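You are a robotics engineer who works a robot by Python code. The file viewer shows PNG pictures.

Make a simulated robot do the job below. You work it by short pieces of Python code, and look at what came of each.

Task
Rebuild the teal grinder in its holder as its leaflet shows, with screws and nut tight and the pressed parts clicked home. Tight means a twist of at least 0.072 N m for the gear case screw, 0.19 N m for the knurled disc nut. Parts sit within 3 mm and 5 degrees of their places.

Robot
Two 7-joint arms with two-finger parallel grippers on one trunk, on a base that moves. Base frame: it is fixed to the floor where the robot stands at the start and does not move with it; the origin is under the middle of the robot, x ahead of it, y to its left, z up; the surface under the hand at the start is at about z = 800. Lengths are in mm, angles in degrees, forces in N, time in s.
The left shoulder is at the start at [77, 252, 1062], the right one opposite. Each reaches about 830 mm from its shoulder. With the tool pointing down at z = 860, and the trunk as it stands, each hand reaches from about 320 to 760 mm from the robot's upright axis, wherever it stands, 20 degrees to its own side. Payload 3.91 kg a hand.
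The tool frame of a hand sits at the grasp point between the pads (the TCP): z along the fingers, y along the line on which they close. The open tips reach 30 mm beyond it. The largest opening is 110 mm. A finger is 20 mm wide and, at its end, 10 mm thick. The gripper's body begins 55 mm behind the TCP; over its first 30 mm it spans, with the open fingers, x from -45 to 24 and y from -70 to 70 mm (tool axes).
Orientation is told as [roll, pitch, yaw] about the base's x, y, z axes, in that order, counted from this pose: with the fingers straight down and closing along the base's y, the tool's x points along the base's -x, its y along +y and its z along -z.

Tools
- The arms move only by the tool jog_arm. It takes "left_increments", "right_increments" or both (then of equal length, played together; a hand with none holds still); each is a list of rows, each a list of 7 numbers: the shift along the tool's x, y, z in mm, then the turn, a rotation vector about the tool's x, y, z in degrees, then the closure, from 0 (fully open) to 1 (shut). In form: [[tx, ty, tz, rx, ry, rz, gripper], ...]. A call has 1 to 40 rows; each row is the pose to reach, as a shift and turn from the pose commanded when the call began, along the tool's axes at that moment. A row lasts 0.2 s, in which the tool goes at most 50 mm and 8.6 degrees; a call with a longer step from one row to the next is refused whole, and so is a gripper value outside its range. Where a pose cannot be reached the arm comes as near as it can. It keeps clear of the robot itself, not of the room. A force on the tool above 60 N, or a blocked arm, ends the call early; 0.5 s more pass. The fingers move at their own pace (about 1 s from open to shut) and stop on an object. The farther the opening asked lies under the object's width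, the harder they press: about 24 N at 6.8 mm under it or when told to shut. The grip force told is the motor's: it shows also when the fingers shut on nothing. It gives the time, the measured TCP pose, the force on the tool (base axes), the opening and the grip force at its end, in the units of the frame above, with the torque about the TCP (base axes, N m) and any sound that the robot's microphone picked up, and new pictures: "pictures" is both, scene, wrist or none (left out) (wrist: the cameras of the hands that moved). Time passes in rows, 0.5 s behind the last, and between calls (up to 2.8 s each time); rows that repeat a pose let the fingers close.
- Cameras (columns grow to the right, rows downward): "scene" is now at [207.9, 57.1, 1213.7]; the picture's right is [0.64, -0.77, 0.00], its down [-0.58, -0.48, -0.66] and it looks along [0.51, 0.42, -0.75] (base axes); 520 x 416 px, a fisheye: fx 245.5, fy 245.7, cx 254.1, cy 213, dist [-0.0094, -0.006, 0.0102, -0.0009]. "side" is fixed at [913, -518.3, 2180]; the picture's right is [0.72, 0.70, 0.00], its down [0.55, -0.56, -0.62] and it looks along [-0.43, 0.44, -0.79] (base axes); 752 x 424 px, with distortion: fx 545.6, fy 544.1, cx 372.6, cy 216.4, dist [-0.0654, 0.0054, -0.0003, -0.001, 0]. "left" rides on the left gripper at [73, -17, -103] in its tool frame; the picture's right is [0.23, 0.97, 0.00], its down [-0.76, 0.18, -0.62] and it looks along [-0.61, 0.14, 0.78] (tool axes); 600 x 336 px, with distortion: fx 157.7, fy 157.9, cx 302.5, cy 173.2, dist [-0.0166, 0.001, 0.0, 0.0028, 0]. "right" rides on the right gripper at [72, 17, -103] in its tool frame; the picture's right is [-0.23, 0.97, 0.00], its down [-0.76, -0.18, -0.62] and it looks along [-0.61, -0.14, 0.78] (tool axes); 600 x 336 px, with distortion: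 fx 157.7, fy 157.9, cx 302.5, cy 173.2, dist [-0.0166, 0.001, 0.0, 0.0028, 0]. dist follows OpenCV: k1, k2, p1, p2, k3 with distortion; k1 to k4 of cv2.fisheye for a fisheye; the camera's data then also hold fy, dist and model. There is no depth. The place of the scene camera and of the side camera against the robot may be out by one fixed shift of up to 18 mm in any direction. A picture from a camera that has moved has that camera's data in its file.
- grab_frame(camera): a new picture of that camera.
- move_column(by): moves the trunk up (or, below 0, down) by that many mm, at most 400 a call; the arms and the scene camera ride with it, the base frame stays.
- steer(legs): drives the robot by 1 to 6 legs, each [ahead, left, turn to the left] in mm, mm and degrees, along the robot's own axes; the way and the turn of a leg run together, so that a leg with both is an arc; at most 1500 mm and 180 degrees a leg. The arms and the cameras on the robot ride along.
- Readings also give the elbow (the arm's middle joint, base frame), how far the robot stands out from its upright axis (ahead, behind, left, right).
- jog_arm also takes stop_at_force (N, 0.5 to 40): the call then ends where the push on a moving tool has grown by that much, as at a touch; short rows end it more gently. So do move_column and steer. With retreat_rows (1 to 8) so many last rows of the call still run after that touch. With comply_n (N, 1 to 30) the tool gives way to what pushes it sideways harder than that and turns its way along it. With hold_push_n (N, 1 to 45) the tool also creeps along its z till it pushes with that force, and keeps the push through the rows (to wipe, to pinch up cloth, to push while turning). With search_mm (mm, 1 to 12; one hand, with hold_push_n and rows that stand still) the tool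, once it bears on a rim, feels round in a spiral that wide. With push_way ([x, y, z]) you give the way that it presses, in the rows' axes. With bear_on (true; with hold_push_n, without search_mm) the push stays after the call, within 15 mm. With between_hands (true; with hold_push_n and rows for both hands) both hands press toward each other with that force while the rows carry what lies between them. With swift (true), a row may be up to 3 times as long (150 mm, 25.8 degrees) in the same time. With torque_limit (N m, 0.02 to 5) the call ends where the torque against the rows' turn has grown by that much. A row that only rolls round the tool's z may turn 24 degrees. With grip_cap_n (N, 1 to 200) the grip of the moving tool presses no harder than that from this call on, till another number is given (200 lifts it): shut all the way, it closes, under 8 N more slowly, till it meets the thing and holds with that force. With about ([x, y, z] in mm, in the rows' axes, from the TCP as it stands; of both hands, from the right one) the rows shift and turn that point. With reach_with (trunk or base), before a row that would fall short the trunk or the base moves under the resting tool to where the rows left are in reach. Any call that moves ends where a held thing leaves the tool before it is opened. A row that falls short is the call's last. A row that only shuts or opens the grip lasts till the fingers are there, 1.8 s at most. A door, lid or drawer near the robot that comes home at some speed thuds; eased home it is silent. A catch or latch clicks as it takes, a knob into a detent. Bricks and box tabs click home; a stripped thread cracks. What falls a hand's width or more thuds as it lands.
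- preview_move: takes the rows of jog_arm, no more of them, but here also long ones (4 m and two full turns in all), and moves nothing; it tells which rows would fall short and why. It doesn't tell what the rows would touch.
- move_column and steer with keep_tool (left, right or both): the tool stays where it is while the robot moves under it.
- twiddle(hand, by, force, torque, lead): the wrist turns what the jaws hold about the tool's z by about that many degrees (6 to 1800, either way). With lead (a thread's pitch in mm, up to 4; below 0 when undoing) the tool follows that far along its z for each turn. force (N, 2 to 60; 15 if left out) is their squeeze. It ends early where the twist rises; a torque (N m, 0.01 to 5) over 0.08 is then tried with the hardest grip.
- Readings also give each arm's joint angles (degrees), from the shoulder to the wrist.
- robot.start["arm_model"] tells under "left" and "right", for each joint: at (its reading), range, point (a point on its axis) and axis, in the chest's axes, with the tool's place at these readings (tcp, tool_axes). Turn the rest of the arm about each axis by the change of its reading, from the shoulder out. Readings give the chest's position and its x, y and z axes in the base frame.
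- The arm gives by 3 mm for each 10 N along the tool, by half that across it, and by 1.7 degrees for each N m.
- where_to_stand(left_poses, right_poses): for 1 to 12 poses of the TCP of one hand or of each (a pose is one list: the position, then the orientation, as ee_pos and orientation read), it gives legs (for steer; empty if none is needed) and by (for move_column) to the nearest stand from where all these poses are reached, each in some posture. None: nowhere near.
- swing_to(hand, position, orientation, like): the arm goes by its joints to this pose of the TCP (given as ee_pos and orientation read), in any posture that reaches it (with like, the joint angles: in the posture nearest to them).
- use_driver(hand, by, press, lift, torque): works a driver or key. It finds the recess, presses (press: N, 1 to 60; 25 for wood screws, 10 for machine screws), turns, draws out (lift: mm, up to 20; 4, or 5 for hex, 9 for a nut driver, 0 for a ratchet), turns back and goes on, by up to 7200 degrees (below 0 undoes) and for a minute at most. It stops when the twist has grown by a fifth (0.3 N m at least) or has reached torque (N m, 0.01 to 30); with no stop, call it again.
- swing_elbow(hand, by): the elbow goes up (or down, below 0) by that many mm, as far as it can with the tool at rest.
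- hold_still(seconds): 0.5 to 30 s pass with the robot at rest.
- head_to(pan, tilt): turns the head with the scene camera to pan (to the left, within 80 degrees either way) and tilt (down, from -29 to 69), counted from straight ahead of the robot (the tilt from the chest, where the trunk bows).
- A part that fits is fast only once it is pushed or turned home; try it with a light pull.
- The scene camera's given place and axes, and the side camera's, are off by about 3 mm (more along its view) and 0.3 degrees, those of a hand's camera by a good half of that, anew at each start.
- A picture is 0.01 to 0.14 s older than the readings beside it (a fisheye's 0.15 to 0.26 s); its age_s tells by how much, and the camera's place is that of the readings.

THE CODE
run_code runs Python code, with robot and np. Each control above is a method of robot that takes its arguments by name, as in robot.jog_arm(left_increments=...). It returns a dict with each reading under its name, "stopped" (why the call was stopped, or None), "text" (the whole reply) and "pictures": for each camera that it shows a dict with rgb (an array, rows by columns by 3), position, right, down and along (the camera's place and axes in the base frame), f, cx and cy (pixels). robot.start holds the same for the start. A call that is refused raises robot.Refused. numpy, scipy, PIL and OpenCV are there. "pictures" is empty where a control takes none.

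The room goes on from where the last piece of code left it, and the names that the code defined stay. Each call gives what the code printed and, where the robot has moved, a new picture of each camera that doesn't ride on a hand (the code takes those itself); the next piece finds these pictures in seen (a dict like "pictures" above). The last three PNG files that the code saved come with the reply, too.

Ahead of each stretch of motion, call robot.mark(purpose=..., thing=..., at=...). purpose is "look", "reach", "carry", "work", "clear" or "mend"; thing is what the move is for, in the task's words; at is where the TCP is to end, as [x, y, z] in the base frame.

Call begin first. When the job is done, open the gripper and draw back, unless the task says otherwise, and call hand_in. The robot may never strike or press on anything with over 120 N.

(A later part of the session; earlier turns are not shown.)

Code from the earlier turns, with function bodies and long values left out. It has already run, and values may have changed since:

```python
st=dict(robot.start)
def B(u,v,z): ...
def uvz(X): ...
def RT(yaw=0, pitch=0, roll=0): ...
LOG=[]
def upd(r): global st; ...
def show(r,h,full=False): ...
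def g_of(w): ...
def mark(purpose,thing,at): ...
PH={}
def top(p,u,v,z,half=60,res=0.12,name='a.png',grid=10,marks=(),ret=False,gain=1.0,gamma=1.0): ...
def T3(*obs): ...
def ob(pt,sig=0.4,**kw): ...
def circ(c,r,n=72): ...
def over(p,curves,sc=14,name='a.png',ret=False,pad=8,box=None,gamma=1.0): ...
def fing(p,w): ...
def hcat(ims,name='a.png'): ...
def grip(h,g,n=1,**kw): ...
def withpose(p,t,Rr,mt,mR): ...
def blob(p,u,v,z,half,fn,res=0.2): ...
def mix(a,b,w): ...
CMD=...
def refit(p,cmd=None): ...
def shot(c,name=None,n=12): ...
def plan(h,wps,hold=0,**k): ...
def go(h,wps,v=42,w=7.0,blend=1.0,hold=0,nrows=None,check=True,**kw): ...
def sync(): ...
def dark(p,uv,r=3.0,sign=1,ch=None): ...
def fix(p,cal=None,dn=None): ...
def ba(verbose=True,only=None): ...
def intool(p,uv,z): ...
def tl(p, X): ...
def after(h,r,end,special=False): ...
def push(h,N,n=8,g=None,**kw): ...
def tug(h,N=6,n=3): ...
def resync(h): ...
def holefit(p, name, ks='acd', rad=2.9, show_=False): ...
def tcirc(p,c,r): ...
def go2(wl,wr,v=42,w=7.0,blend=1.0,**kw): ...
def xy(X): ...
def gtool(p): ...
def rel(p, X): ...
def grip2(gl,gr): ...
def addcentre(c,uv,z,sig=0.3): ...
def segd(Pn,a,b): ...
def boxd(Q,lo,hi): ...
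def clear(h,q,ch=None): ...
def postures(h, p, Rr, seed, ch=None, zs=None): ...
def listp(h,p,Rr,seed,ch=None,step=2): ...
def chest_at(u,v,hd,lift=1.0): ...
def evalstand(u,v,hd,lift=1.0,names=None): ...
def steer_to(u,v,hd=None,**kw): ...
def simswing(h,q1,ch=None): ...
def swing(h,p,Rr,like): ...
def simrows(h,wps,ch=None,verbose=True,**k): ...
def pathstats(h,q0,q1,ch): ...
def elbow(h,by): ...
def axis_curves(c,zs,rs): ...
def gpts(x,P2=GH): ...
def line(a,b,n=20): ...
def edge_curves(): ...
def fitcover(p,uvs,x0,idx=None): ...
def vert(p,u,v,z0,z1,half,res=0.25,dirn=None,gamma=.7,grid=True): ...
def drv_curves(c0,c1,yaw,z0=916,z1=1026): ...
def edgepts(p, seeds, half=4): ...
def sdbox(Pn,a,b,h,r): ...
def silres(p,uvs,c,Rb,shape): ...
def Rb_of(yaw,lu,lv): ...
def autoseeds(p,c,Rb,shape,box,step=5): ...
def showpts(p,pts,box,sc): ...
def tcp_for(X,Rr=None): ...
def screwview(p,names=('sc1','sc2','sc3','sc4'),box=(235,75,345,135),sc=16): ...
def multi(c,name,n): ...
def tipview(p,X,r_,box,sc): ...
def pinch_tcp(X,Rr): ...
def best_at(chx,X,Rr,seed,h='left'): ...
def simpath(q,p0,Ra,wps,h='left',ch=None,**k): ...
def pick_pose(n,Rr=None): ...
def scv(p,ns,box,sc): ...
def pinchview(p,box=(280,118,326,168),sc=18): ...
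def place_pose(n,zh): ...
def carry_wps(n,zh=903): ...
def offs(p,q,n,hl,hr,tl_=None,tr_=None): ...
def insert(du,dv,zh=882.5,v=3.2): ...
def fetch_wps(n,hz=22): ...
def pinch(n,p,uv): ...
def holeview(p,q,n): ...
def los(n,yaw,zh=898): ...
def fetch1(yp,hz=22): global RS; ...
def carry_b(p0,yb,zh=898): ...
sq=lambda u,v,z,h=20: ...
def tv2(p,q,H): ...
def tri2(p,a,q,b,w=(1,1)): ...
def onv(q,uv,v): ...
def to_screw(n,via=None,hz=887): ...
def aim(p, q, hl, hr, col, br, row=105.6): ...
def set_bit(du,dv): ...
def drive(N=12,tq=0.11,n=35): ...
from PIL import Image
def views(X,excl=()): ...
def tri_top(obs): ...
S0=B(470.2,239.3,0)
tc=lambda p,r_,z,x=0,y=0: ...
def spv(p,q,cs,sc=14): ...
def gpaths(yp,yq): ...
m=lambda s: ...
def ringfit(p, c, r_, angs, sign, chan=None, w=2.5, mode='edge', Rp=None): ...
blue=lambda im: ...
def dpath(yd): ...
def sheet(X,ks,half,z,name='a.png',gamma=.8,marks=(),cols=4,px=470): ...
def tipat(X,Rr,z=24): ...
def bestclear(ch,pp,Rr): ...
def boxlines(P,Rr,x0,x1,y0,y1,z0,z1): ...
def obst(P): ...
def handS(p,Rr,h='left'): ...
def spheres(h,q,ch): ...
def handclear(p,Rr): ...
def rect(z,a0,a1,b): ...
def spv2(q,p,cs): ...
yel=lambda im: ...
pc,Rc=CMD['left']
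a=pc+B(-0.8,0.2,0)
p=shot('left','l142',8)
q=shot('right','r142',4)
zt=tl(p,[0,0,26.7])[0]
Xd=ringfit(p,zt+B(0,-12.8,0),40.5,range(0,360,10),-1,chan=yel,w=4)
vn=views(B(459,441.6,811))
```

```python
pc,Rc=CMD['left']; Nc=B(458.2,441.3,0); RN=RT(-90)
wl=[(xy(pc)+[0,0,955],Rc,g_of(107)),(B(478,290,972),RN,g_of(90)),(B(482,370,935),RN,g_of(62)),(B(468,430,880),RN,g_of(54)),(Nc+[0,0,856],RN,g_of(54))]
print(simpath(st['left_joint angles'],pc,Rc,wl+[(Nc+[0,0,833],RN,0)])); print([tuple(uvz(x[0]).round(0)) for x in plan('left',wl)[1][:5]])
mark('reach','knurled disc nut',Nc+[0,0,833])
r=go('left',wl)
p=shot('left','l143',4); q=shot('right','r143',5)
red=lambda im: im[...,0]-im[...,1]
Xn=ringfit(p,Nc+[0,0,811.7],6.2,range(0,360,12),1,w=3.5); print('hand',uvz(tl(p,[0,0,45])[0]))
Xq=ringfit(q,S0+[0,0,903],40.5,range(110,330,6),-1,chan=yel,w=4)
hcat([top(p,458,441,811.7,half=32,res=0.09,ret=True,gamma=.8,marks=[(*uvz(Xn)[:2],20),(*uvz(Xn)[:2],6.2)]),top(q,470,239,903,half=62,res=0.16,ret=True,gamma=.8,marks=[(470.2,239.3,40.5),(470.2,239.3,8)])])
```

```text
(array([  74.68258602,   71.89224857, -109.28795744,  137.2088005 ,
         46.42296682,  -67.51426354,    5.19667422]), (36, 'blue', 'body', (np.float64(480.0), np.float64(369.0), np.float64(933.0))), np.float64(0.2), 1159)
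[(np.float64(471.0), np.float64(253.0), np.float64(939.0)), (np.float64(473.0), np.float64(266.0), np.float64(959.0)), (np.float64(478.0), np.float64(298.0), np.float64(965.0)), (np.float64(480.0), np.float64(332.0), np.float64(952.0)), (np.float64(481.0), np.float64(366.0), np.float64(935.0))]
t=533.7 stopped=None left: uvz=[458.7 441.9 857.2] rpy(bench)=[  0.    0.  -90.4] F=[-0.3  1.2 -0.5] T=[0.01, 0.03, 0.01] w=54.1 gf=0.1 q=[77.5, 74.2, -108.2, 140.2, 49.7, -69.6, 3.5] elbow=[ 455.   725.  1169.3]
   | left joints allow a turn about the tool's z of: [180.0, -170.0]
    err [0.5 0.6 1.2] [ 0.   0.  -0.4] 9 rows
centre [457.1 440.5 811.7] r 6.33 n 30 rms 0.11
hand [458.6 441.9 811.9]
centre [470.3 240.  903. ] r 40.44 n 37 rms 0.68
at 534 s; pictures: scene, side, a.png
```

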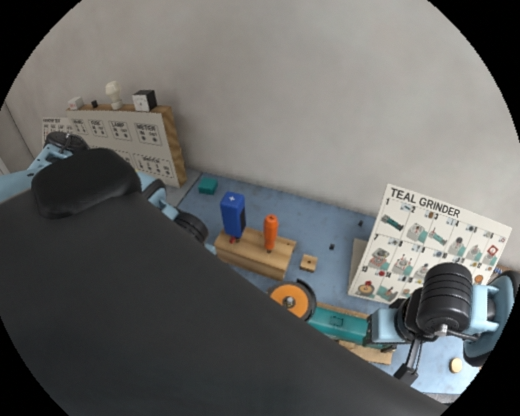

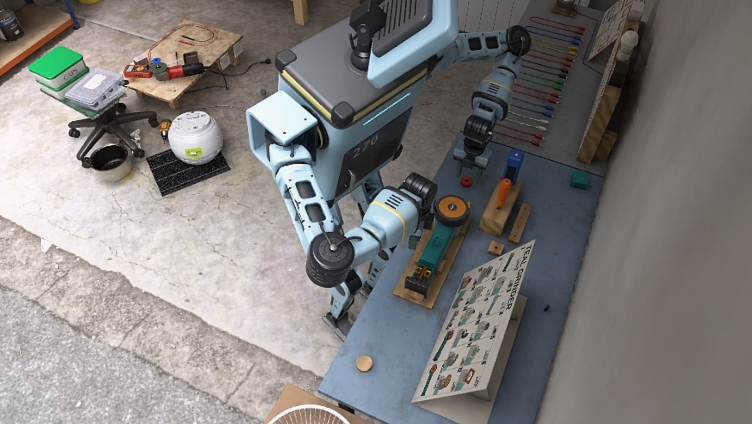

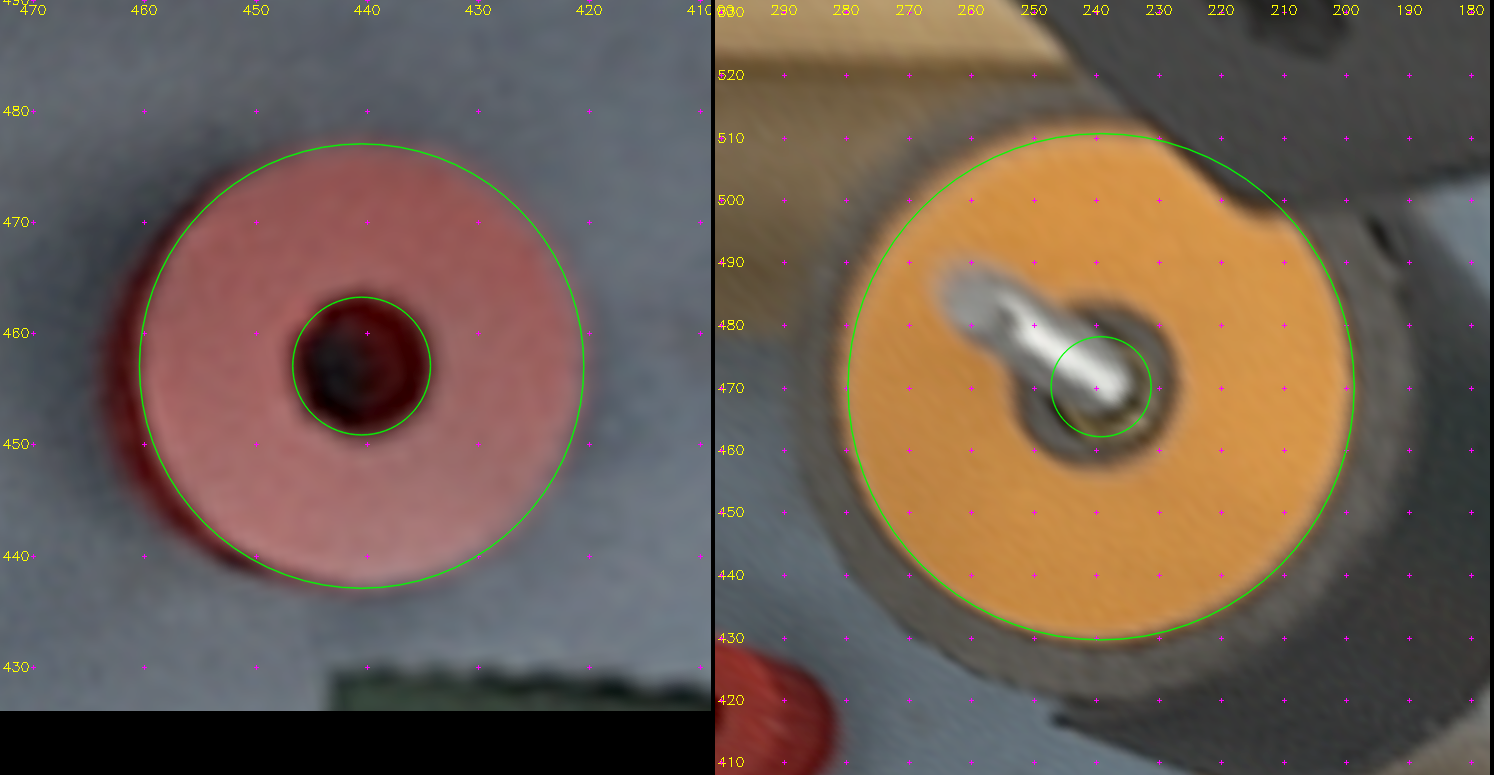

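```python
pc,Rc=CMD['left']; a=pc+B(-1.5,-1.3,0)
r=go('left',[(xy(a)+[0,0,845],RN,g_of(50)),(xy(a)+[0,0,833.3],RN,g_of(48))],v=10)
p=shot('left','l144',4)
def intl(p,X): o=tl(p,[0,0,0])[0]; return np.array([(X-o)@(tl(p,e)[0]-o) for e in np.eye(3)]).round(2)
Xn=ringfit(p,Nc+[0,0,811.7],6.2,range(0,360,12),1,w=3.0); print('in tool',intl(p,Xn))
```

```text
t=535.0 stopped=None left: uvz=[456.4 440.7 833.9] rpy(bench)=[  0.    0.2 -90.1] F=[0.3 0.6 0.6] T=[0.02, 0.0, -0.02] w=47.8 gf=0.0 q=[74.6, 71.9, -109.1, 137.2, 46.5, -67.7, 5.1] elbow=[ 461.6  718.3 1158.8]
   | left joints allow a turn about the tool's z of: [190.0, -170.0]
    err [-0.4  0.5  0.6] [ 0.19  0.06 -0.1 ] 5 rows
centre [458.  440.1 811.7] r 6.33 n 30 rms 0.1
in tool [-0.5   0.98 21.93]
at 535 s; pictures: scene, side
```

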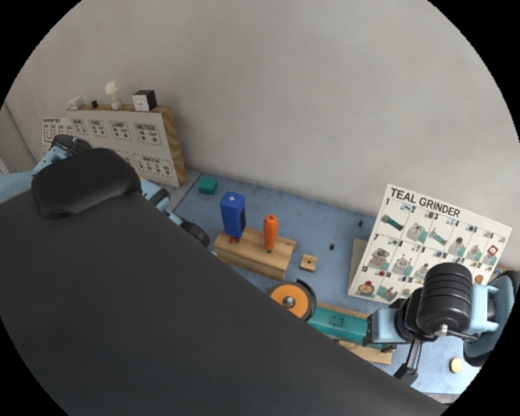

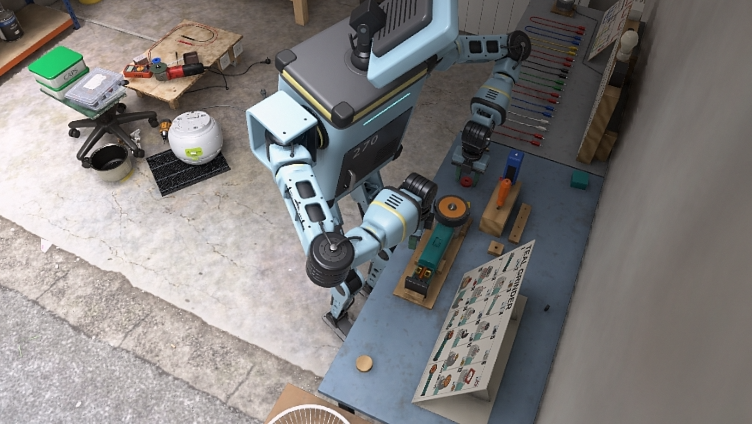

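```python
r=grip('left',1.0)
pc,Rc=CMD['left']; RN2=RT(-70)
wl=[(pc+[0,0,25],Rc,1.),(B(478,395,905),RT(-87),1.),(B(480,320,962),RT(-78),1.),(S0+B(0,8,975),RN2,1.),(S0+[0,0,958],RN2,1.)]
print(simpath(st['left_joint angles'],pc,Rc,wl)); print([tuple(uvz(x[0]).round(0)) for x in plan('left',wl,v=34)[1]])
mark('carry','knurled disc nut',S0+[0,0,940])
r=go('left',wl,v=34)
p=shot('left','l145',6); q=shot('right','r145',5)
zt=tl(p,[0,0,21.9])[0]
Xn=ringfit(p,zt,6.3,range(-20,200,10),1,w=2.0,chan=lambda im: im[...,0]-im[...,1]); Xn2=ringfit(p,zt,20,list(range(-100,-40,5)),-1,chan=red,w=2); print('in tool',intl(p,Xn))
Xo=ringfit(p,S0+[0,0,903],40.5,list(range(20,170,5)),-1,chan=yel,w=4); 
hcat([over(p,[circ(zt,6.3),circ(zt,20),circ(S0+[0,0,919.5],5),circ(S0+[0,0,903],13.3)],15,box=(274,116,332,176),ret=True,gamma=.8),over(q,[circ(zt,6.3),circ(zt,20),circ(S0+[0,0,919.5],5),circ(S0+[0,0,903],13.3)],11,box=(430,140,515,215),ret=True,gamma=.8)])
```

```text
t=535.6 stopped=None left: uvz=[456.4 440.7 834. ] rpy(bench)=[  0.    0.1 -90.1] F=[ 0.1  0.3 -0.4] T=[-0.01, 0.0, 0.02] w=38.7 gf=24.6 q=[74.6, 71.9, -109.1, 137.2, 46.5, -67.7, 5.1] elbow=[ 461.6  718.3 1158.8]
   | left joints allow a turn about the tool's z of: [190.0, -170.0]
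(array([ 89.3283412 ,  35.16887298, -92.38168145, 131.30257649,
        73.78726213, -89.82870577,  45.54595572]), (39, 'blue', 'body', (np.float64(479.0), np.float64(368.0), np.float64(925.0))), np.float64(0.1), 1157)
[(np.float64(457.0), np.float64(440.0), np.float64(841.0)), (np.float64(460.0), np.float64(434.0), np.float64(862.0)), (np.float64(468.0), np.float64(415.0), np.float64(884.0)), (np.float64(476.0), np.float64(394.0), np.float64(905.0)), (np.float64(479.0), np.float64(370.0), np.float64(924.0)), (np.float64(479.0), np.float64(345.0), np.float64(943.0)), (np.float64(479.0), np.float64(319.0), np.float64(959.0)), (np.float64(476.0), np.float64(290.0), np.float64(967.0)), (np.float64(472.0), np.float64(260.0), np.float64(971.0)), (np.float64(470.0), np.float64(244.0), np.float64(963.0)), (np.float64(470.0), np.float64(239.0), np.float64(958.0))]
t=538.2 stopped=None left: uvz=[469.9 239.2 956.3] rpy(bench)=[  0.2  -0.1 -70.2] F=[ 0.3 -0.4 -1. ] T=[0.01, -0.02, -0.04] w=38.7 gf=24.1 q=[89.1, 35.0, -92.5, 131.1, 73.3, -89.9, 45.3] elbow=[ 574.9  527.6 1157.5]
   | left joints allow a turn about the tool's z of: [220.0, -130.0]
    err [-0.3 -0.1 -1.7] [ 0.05 -0.22 -0.2 ] 11 rows
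centre [469.2 238.6 934.6] r 6.02 n 19 rms 0.24
centre [470.1 237.5 934.6] r 19.07 n 12 rms 0.11
in tool [-0.1  -0.53 21.9 ]
centre [469.6 238.6 903. ] r 40.3 n 30 rms 0.05
at 538 s; pictures: scene, side, a.png
```

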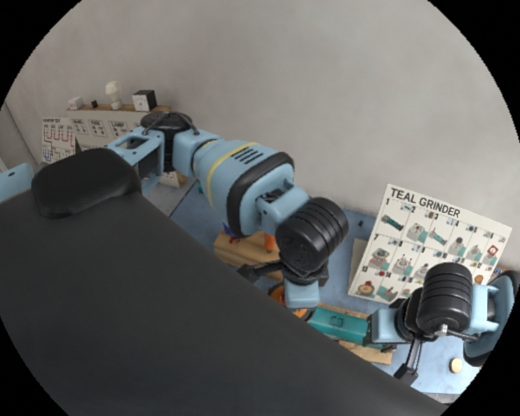

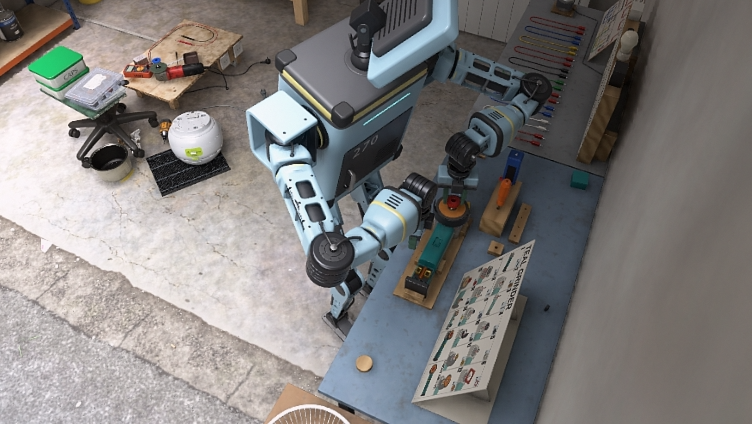

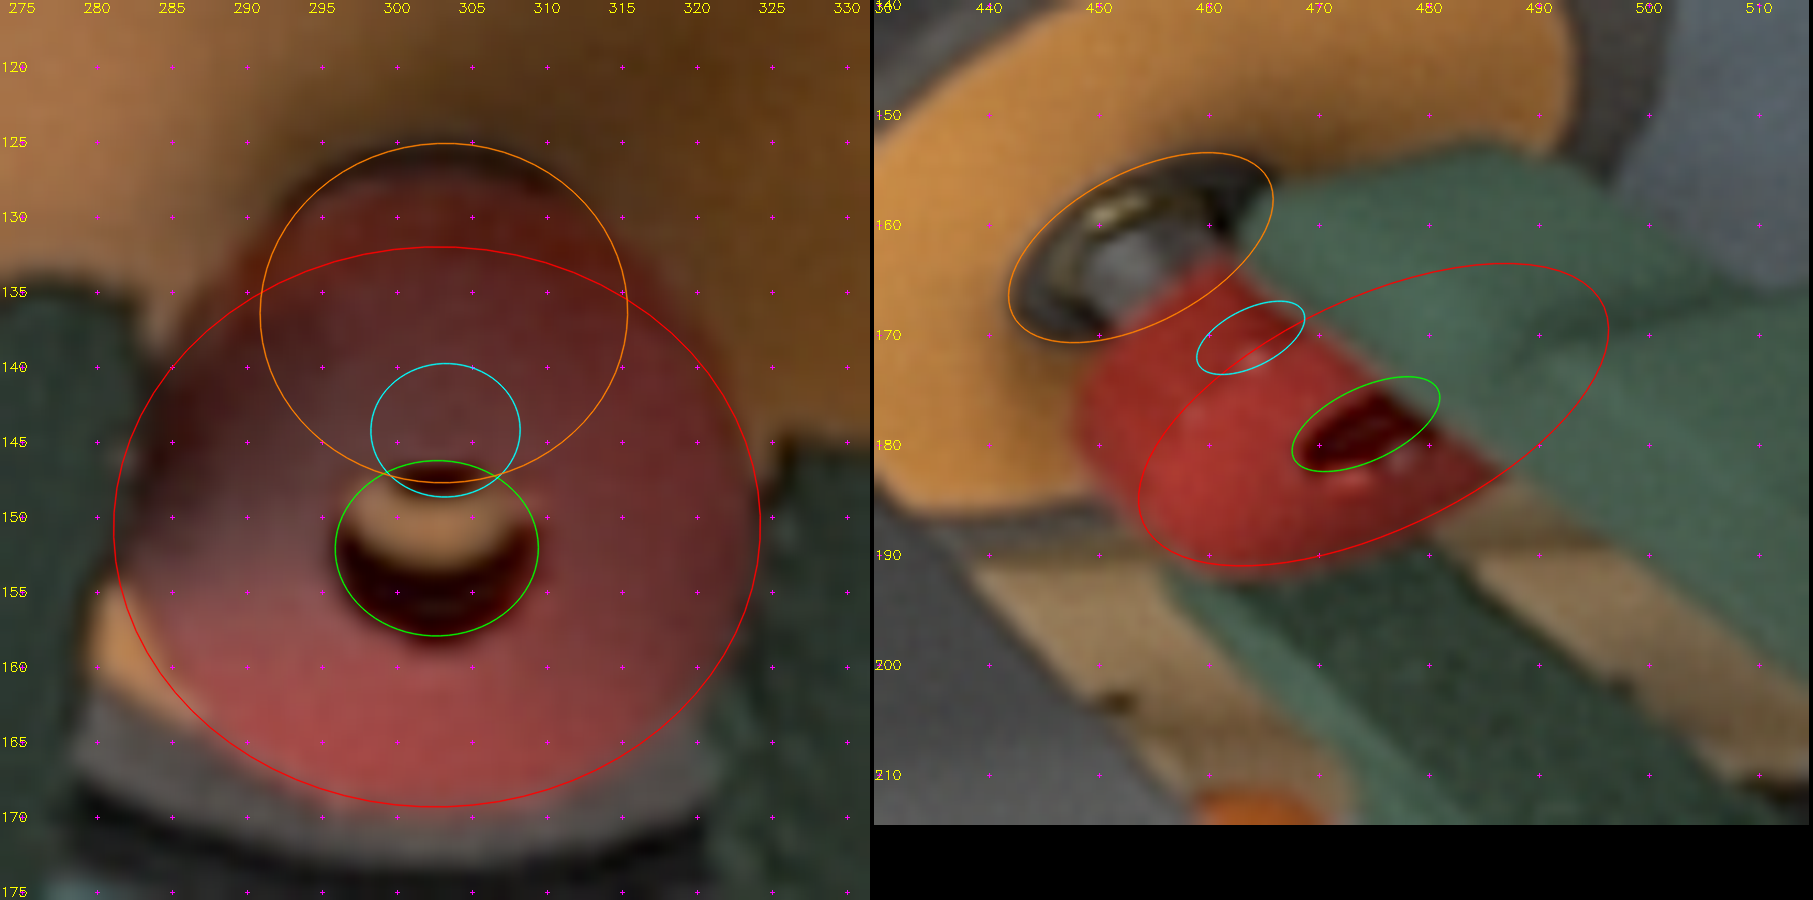

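```python
pc,Rc=CMD['left']; a=pc+B(-0.1,0.5,0)
r=go('left',[(a-[0,0,1],Rc,1.0),(xy(a)+[0,0,934],Rc,1.0)],v=1.8,stop_at_force=3,blend=0)
p=shot('left','l146',6); q=shot('right','r146',5)
zt=tl(p,[0,0,21.9])[0]; print('nut bottom',uvz(tl(p,[0,0,33.6])[0]))
def nutview(p,q):
    zt=tl(p,[0,0,21.9])[0]; cs=[circ(zt,6.3),circ(zt,20),circ(S0+[0,0,919.5],5),circ(S0+[0,0,903],13.3)]
    return [over(p,cs,15,box=(274,116,332,176),ret=True,gamma=.8),over(q,cs,11,box=(425,135,510,210),ret=True,gamma=.8)]
hcat(nutview(p,q))
```

```text
t=540.6 stopped=stopped in row 9 (left hand): the force on the tool changed by as much as was asked; the commanded pose now lies on the row's line, as far along as the tool got left: uvz=[470.2 238.7 945.8] rpy(bench)=[  0.2  -0.1 -70.3] F=[ 0.2  0.3 -0.1] T=[-0.01, 0.01, -0.01] w=38.7 gf=23.6 q=[87.8, 35.0, -93.5, 130.5, 71.5, -89.1, 44.9] elbow=[ 575.2  526.4 1150.6]
   | left joints allow a turn about the tool's z of: [220.0, -140.0]
   | heard: pop
   | stopped in row 9 (left hand): the force on the tool changed by as much as was asked; the commanded pose now lies on the row's line, as far along as the tool got
    err [ 0.2 -1.  11.8] [ 0.03 -0.15 -0.24] 16 rows
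nut bottom [470.2 239.1 912.2]
at 541 s; pictures: scene, side, a.png
```

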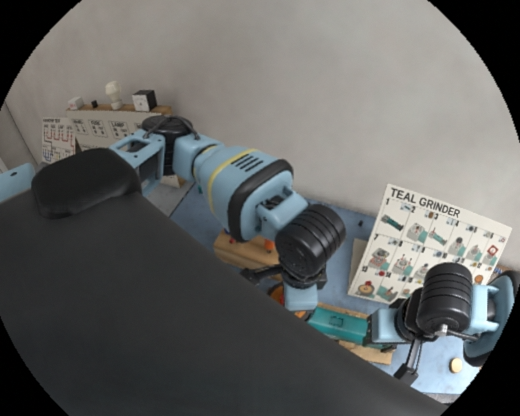

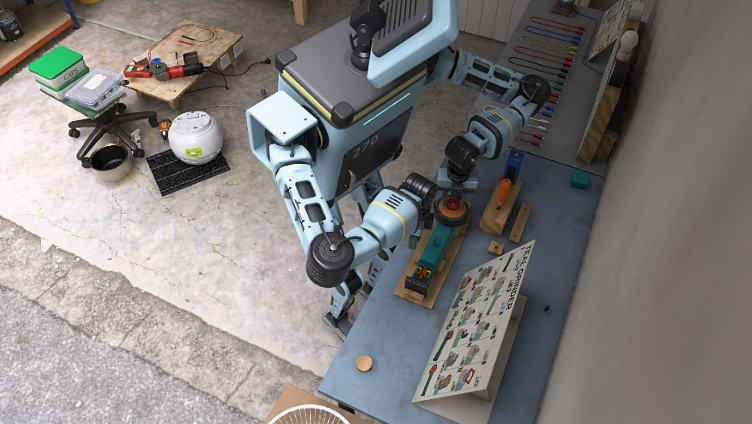

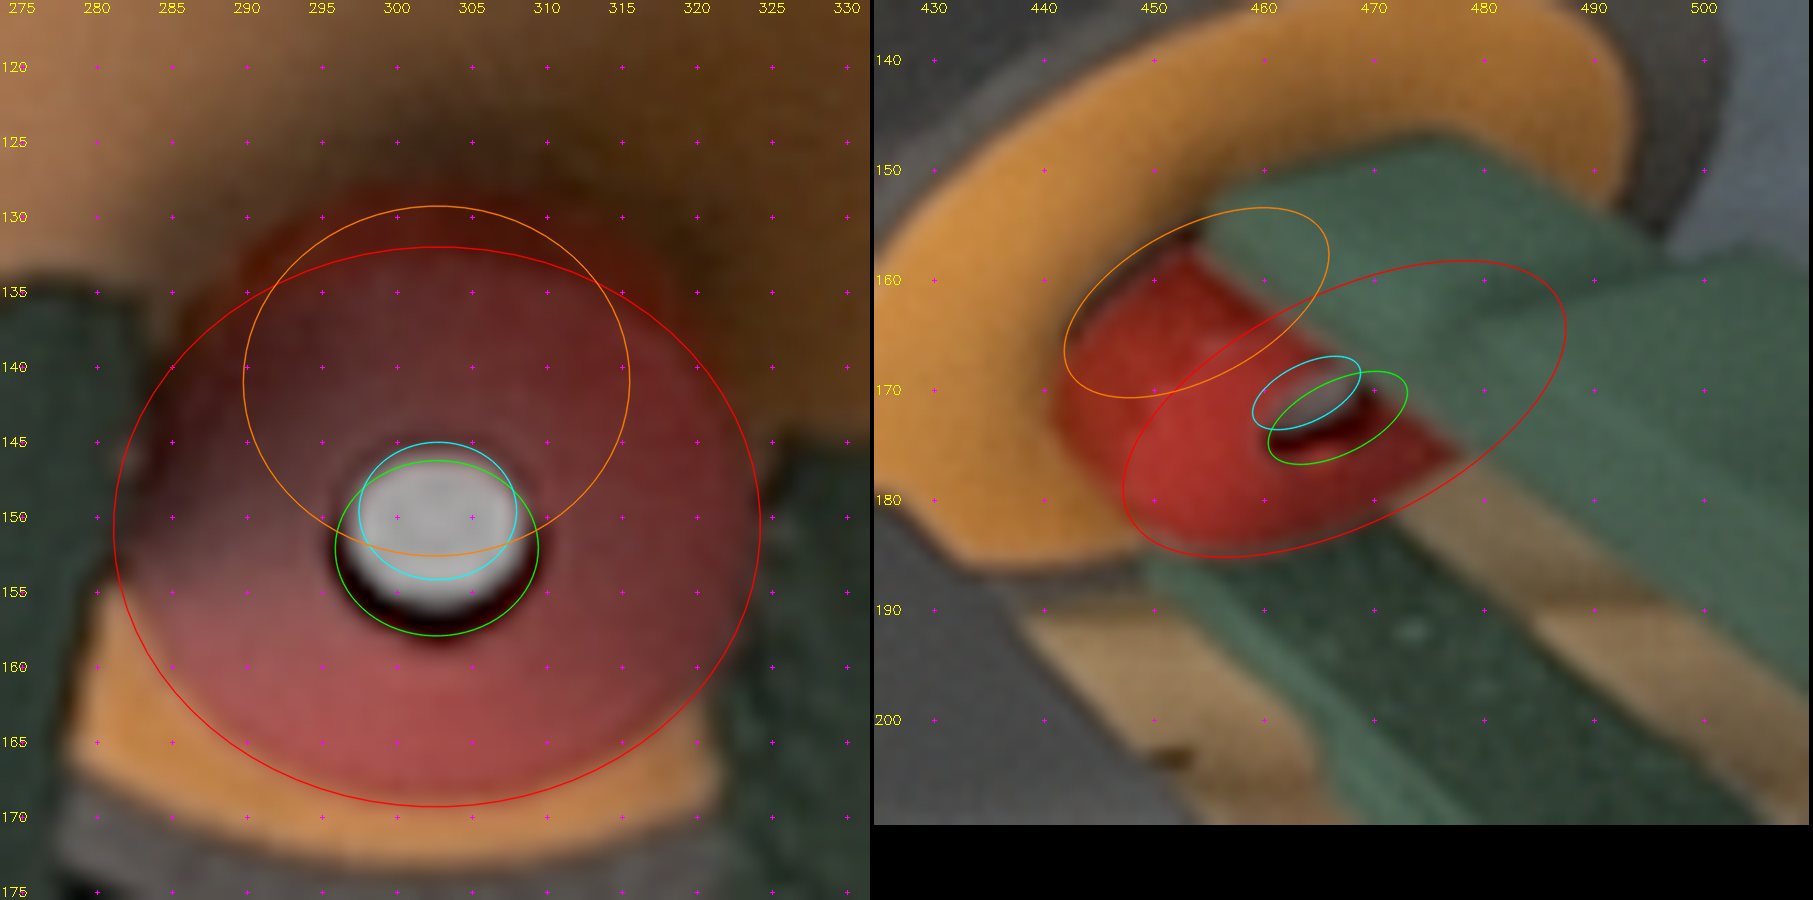

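```python
q=shot('right','r146',10)
def cr(k,box,sc): 
    return np.array(over(PH[k],[circ(S0+[0,0,919.5],5)],sc,box=box,ret=True,gamma=.8))
a=np.hstack([cr(k,(452,160,478,182),24) for k in('r143','r146','r114')])
b=np.hstack([cr(k,(385,100,510,200),5)[:, :624] for k in('r143','r145','r146')])
Image.fromarray(np.vstack([a[:,:1872],b[:,:1872]])).save('a.png')
for k in('r143','r145','r146'): ringfit(PH[k],S0+[0,0,903],40.5,range(150,270,4),-1,chan=yel,w=4)
print(st['text'][-600:] if 'text' in st else r['text'][-600:])
```

```text
centre [470.2 239.9 903. ] r 40.38 n 30 rms 0.07
centre [470.1 239.6 903. ] r 40.41 n 30 rms 0.11
centre [469.7 239.6 903. ] r 40.19 n 30 rms 0.07
.7, 29.3, -96.9, 125.8, -102.3, 85.6, -111.5]
right_elbow: [391.9, -117.2, 1186.6]
left joints allow a turn about the tool's z of: [220.0, -140.0]
trunk travel left (down, up): [-485.0, 29.0]
robot x, y, heading: [65.3, 268.6, -0.2]
stands out: [397.0, 280.0, 481.0, 452.0]
chest position: [73.2, 269.3, 1236.9]
chest axes: [[0.9701, -0.0025, -0.2429], [0.0026, 1.0, 0.0], [0.2429, -0.0006, 0.9701]]
head pan, tilt: [39.5, 49.0]
heard: pop
stopped in row 9 (left hand): the force on the tool changed by as much as was asked; the commanded pose now lies on the row's line, as far along as the tool got
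at 541 s; pictures: a.png
```

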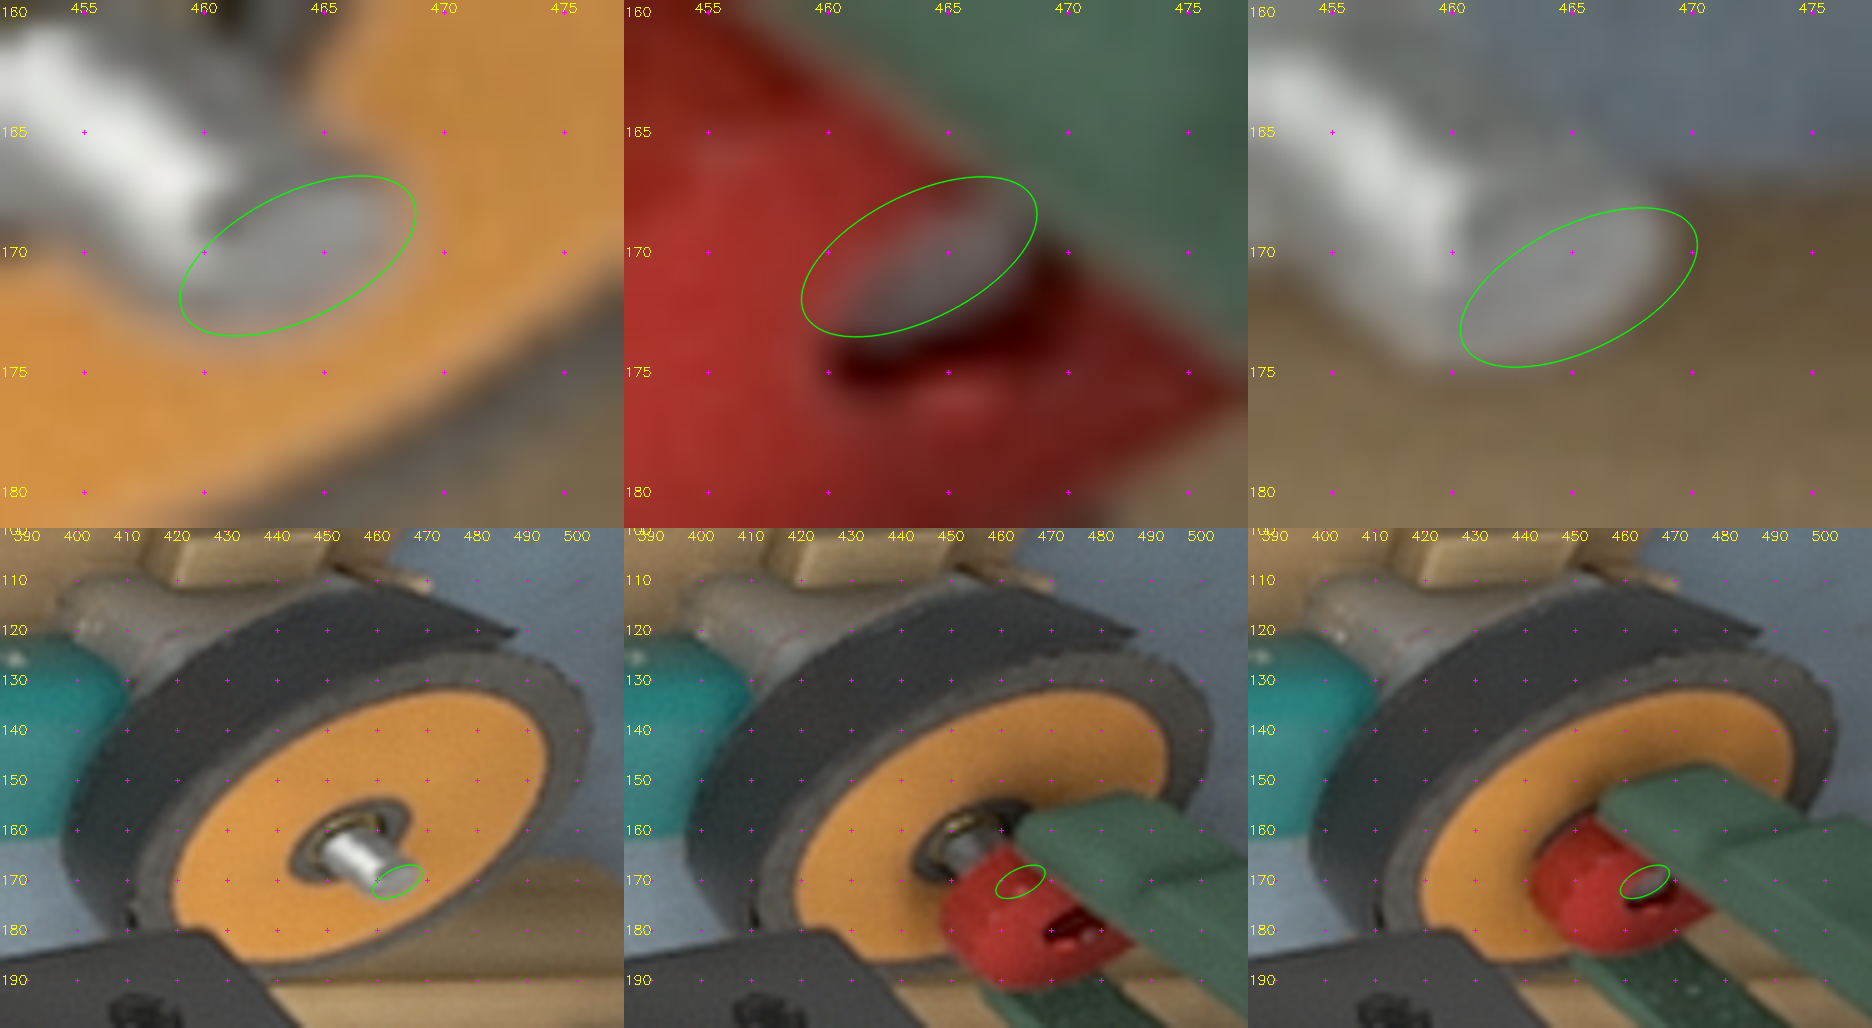

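```python
import inspect
p=shot('left','l150'); q=shot('right','r150')
from PIL import Image
a=Image.fromarray(p['rgb']).resize((1200,672),Image.LANCZOS); b=Image.fromarray(q['rgb']).resize((1200,672),Image.LANCZOS)
im=Image.new('RGB',(1200,1344)); im.paste(a,(0,0)); im.paste(b,(0,672)); im.save('both.png')
import os; print(os.getcwd(), [f for f in os.listdir('.') if 'leaf' in f.lower()])
```

```text
/workdir/runs/start0 []
at 541 s; pictures: both.png
```

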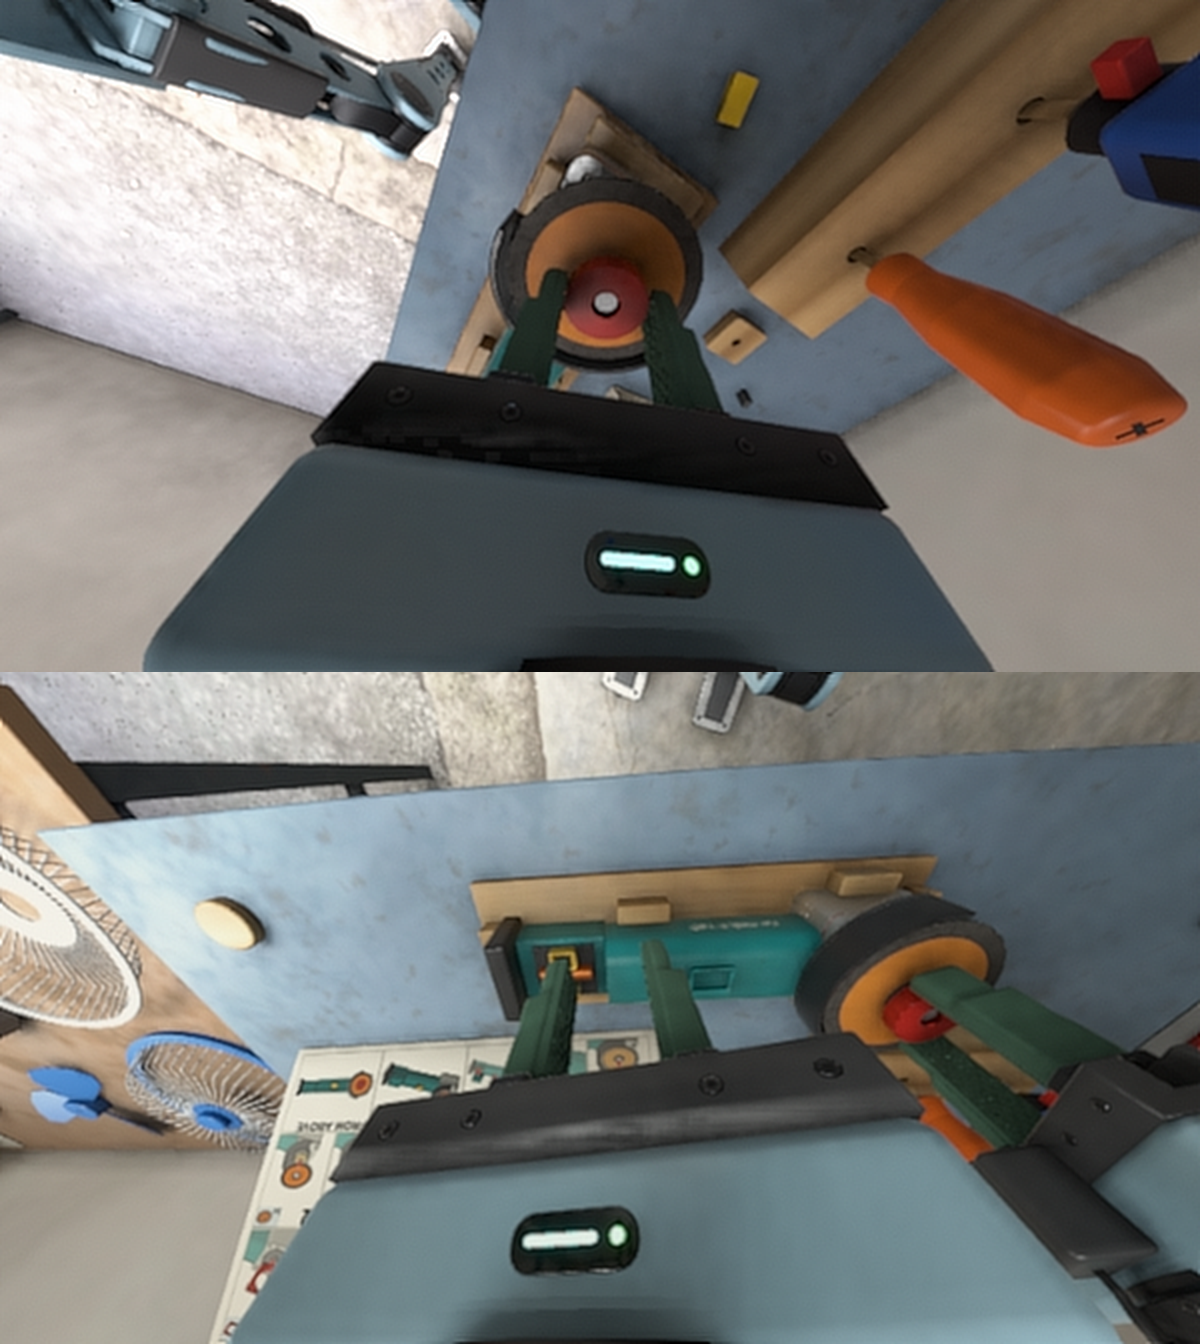

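```python
mark('work','knurled disc nut',B(470.2,238.7,944))
st.pop('heard',None)
r=push('left',12,n=7)
p=shot('left','l151'); q=shot('right','r151')
hcat(nutview(p,q),'nut.png')
```

```text
t=542.1 stopped=None left: uvz=[469.9 238.5 945.6] rpy(bench)=[  0.2  -0.3 -70.2] F=[ 0.7 -0.1 12.1] T=[-0.01, -0.01, -0.04] w=38.7 gf=23.6 q=[87.7, 35.1, -93.4, 130.6, 71.0, -89.0, 44.9] elbow=[ 573.3  531.2 1147.9]
   | left joints allow a turn about the tool's z of: [220.0, -140.0]
at 542 s; pictures: scene, side, nut.png
```

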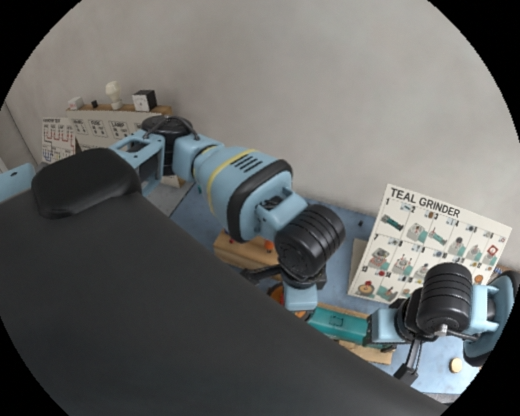

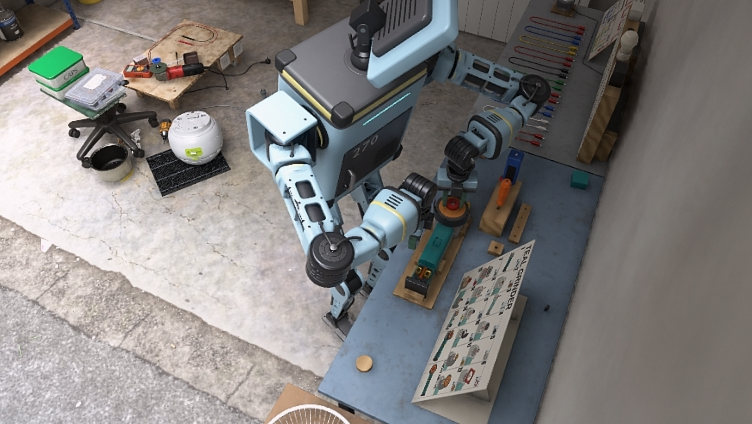

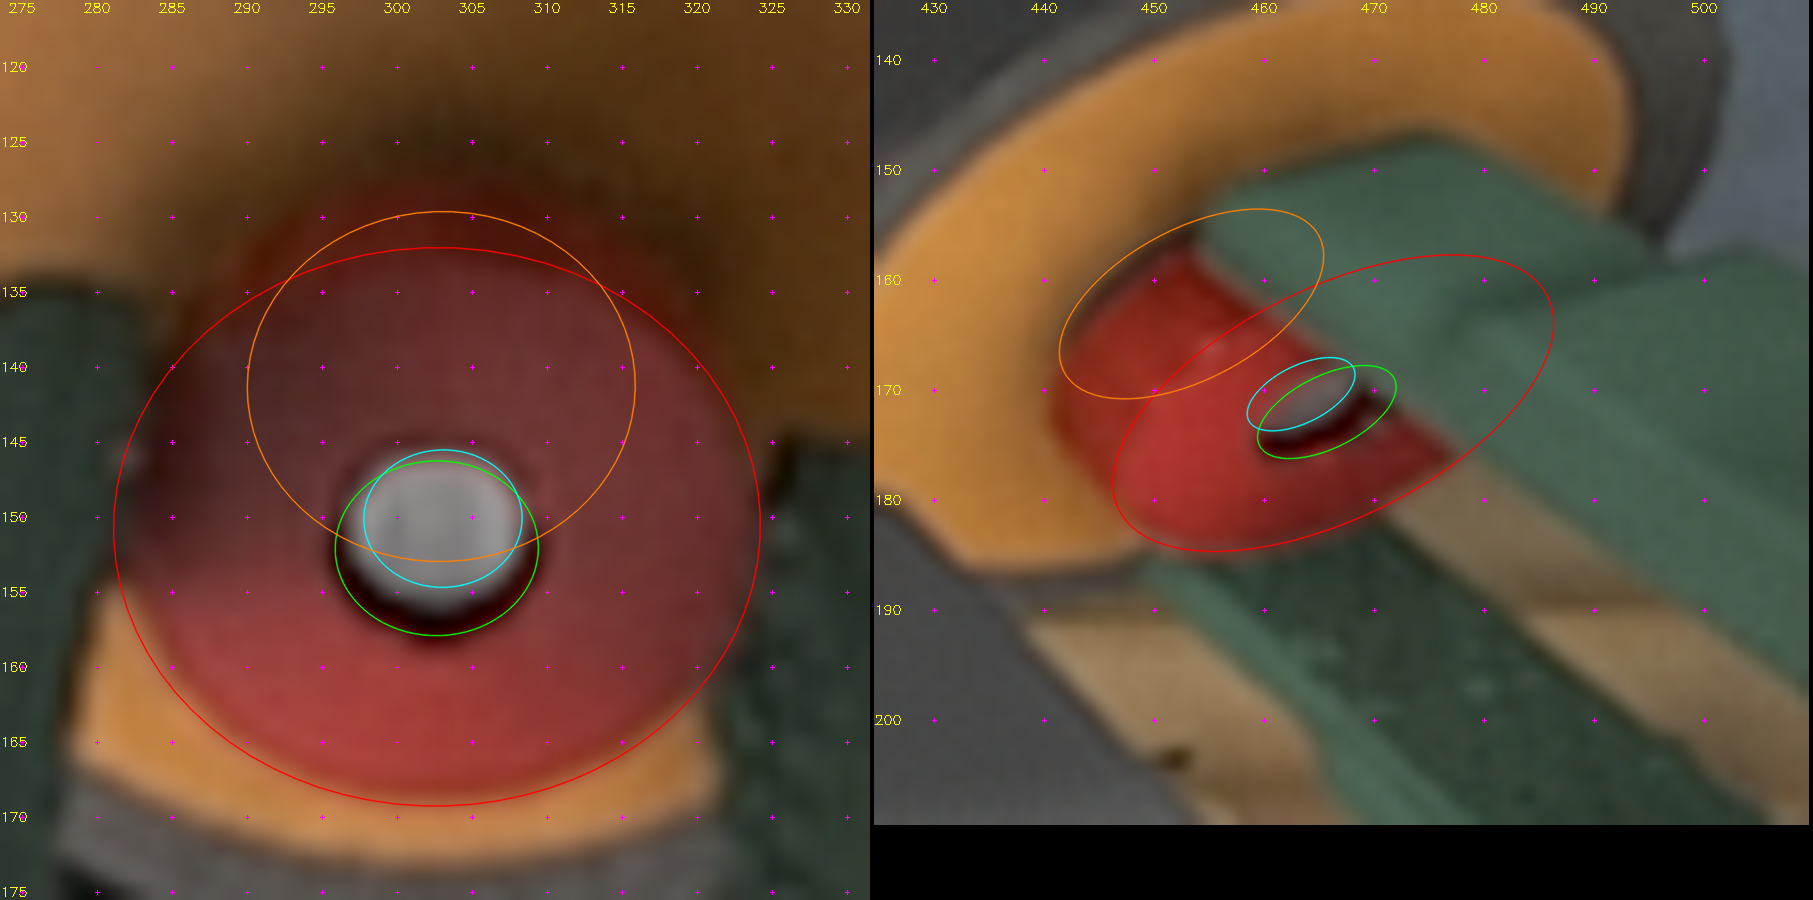

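```python
for i,l in enumerate(LOG):
    if 'heard' in l:
        for j in range(max(0,i-1),min(len(LOG),i+2)):
            m=LOG[j]
            print(j,m.get('time'),'HEARD '+str(m.get('heard')) if 'heard' in m else '', 'L',uvz(m['left_ee_pos']),uvz(m['left_contact_force']),m['left_gripper_width'],'R',uvz(m['right_ee_pos']),uvz(m['right_contact_force']),m['right_gripper_width'],(m.get('stopped') or '')[:50])
        print()
```

```text
37 49.1  L [ 579.8  568.8 1105. ] [-0.4  0.8 -0.9] 110.0 R [471.2 238.3 922.4] [-0.5 -0.9 -0.9] 11.4 
38 51.5 HEARD snap L [ 579.7  568.9 1105. ] [-0.9 -0.5 -0.1] 110.0 R [471.7 240.1 901. ] [ 0.6 -0.4  0. ] 11.4 stopped in row 8 (right hand): the force on the to
39 52.2  L [ 580.   568.8 1105. ] [-0.3 -0.6 -0.2] 110.0 R [471.7 240.  901. ] [-0.8  1.1 -7.6] 11.4 

57 91.3  L [470.9 237.6 950.7] [ 0.7 -0.5 -0.9] 18.7 R [480.3  29.8 964.7] [0.1 0.5 0.4] 32.0 stopped in row 4 (left hand): the force on the too
58 112.1 HEARD pop L [469.1 238.4 902.4] [ 1.2 -1.8  6.4] 18.7 R [480.4  29.7 964.8] [ 0.4 -0.1  0.7] 32.0 
59 114.0  L [469.8 238.4 914.1] [ 0.5  0.9 -0.7] 24.6 R [480.4  29.7 964.8] [0.3 0.9 0.3] 32.0 

59 114.0  L [469.8 238.4 914.1] [ 0.5  0.9 -0.7] 24.6 R [480.4  29.7 964.8] [0.3 0.9 0.3] 32.0 
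60 114.6 HEARD snap L [470.3 238.6 914.5] [1.6 0.8 1.1] 11.1 R [480.5  29.8 964.6] [0.1 1.1 0.3] 32.0 
61 115.3  L [470.4 238.6 914.5] [-0.1  0.1 -7.1] 11.0 R [480.5  29.7 964.6] [ 0.   0.1 -0.2] 32.0 

174 464.4  L [469.5 239.1 922.3] [ 0.2 -0.3  0.7] 16.5 R [421.1  50.7 964.8] [ 0.8  0.2 -0.1] 32.0 stopped in row 5 (left hand): the force on the too
175 466.3 HEARD snap L [469.2 239.9 920.7] [-1.   3.4 23.2] 16.5 R [418.6  49.2 966.8] [-1.  -0.1  0. ] 32.0 
176 468.0  L [470.2 238.3 925.6] [ 0.9 -0.7 -1.2] 33.8 R [421.  50. 966.] [-0.7 -0.8  0.3] 32.0 

185 486.4  L [469.3 238.8 928.9] [-0.6 -0.9 -2.1] 53.5 R [ 525.5 -127.3  860.1] [ 0.7 -0.7  0.4] 50.0 
186 489.4 HEARD snap L [470.3 239.9 911.4] [-1.3  0.3 -2.5] 53.5 R [ 525.4 -127.2  860.1] [0.1 0.3 0.1] 50.0 stopped in row 12 (left hand): the force on the to
187 490.5  L [470.3 239.8 911.4] [-1.8  5.3 10.2] 53.5 R [ 526.2 -126.6  858. ] [-0.7  0.4 -0.5] 50.0 

211 538.2  L [469.9 239.2 956.3] [ 0.3 -0.4 -1. ] 38.7 R [421.1  50.5 964. ] [-0.   0.9  0.2] 32.7 
212 540.6 HEARD pop L [470.2 238.7 945.8] [ 0.2  0.3 -0.1] 38.7 R [421.1  50.5 963.9] [-0.1  0.8  0. ] 32.7 stopped in row 9 (left hand): the force on the too
213 542.1  L [469.9 238.5 945.6] [ 0.7 -0.1 12.1] 38.7 R [421.1  51.7 963.8] [ 0.4  0.4 -0.5] 32.7
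at 542 s; pictures: none, as the robot has not moved
```

```python
mark('work','knurled disc nut',B(470.2,238.7,944))
rows=[[0,0,0,0,0,22*(i+1),1.0] for i in range(8)]
print(robot.preview_move(left_increments=rows)['text'][:200])
r=upd(robot.jog_arm(left_increments=rows,hold_push_n=5,torque_limit=0.2)); resync('left'); show(r,'left')
p=shot('left','l152'); q=shot('right','r152')
hcat(nutview(p,q),'nut.png')
```

```text
every row is in reach
t=544.8 stopped=None left: uvz=[469.8 239.  945.4] rpy(bench)=[ -0.2  -0.  113.6] F=[ 0.  -1.5  1.5] T=[-0.1, -0.03, 0.02] w=38.7 gf=23.6 q=[100.2, 33.2, -106.2, 130.5, 75.2, -78.5, -128.0] elbow=[ 585.7  518.2 1204.1]
   | left joints allow a turn about the tool's z of: [40.0, -310.0]
at 545 s; pictures: scene, side, nut.png
```

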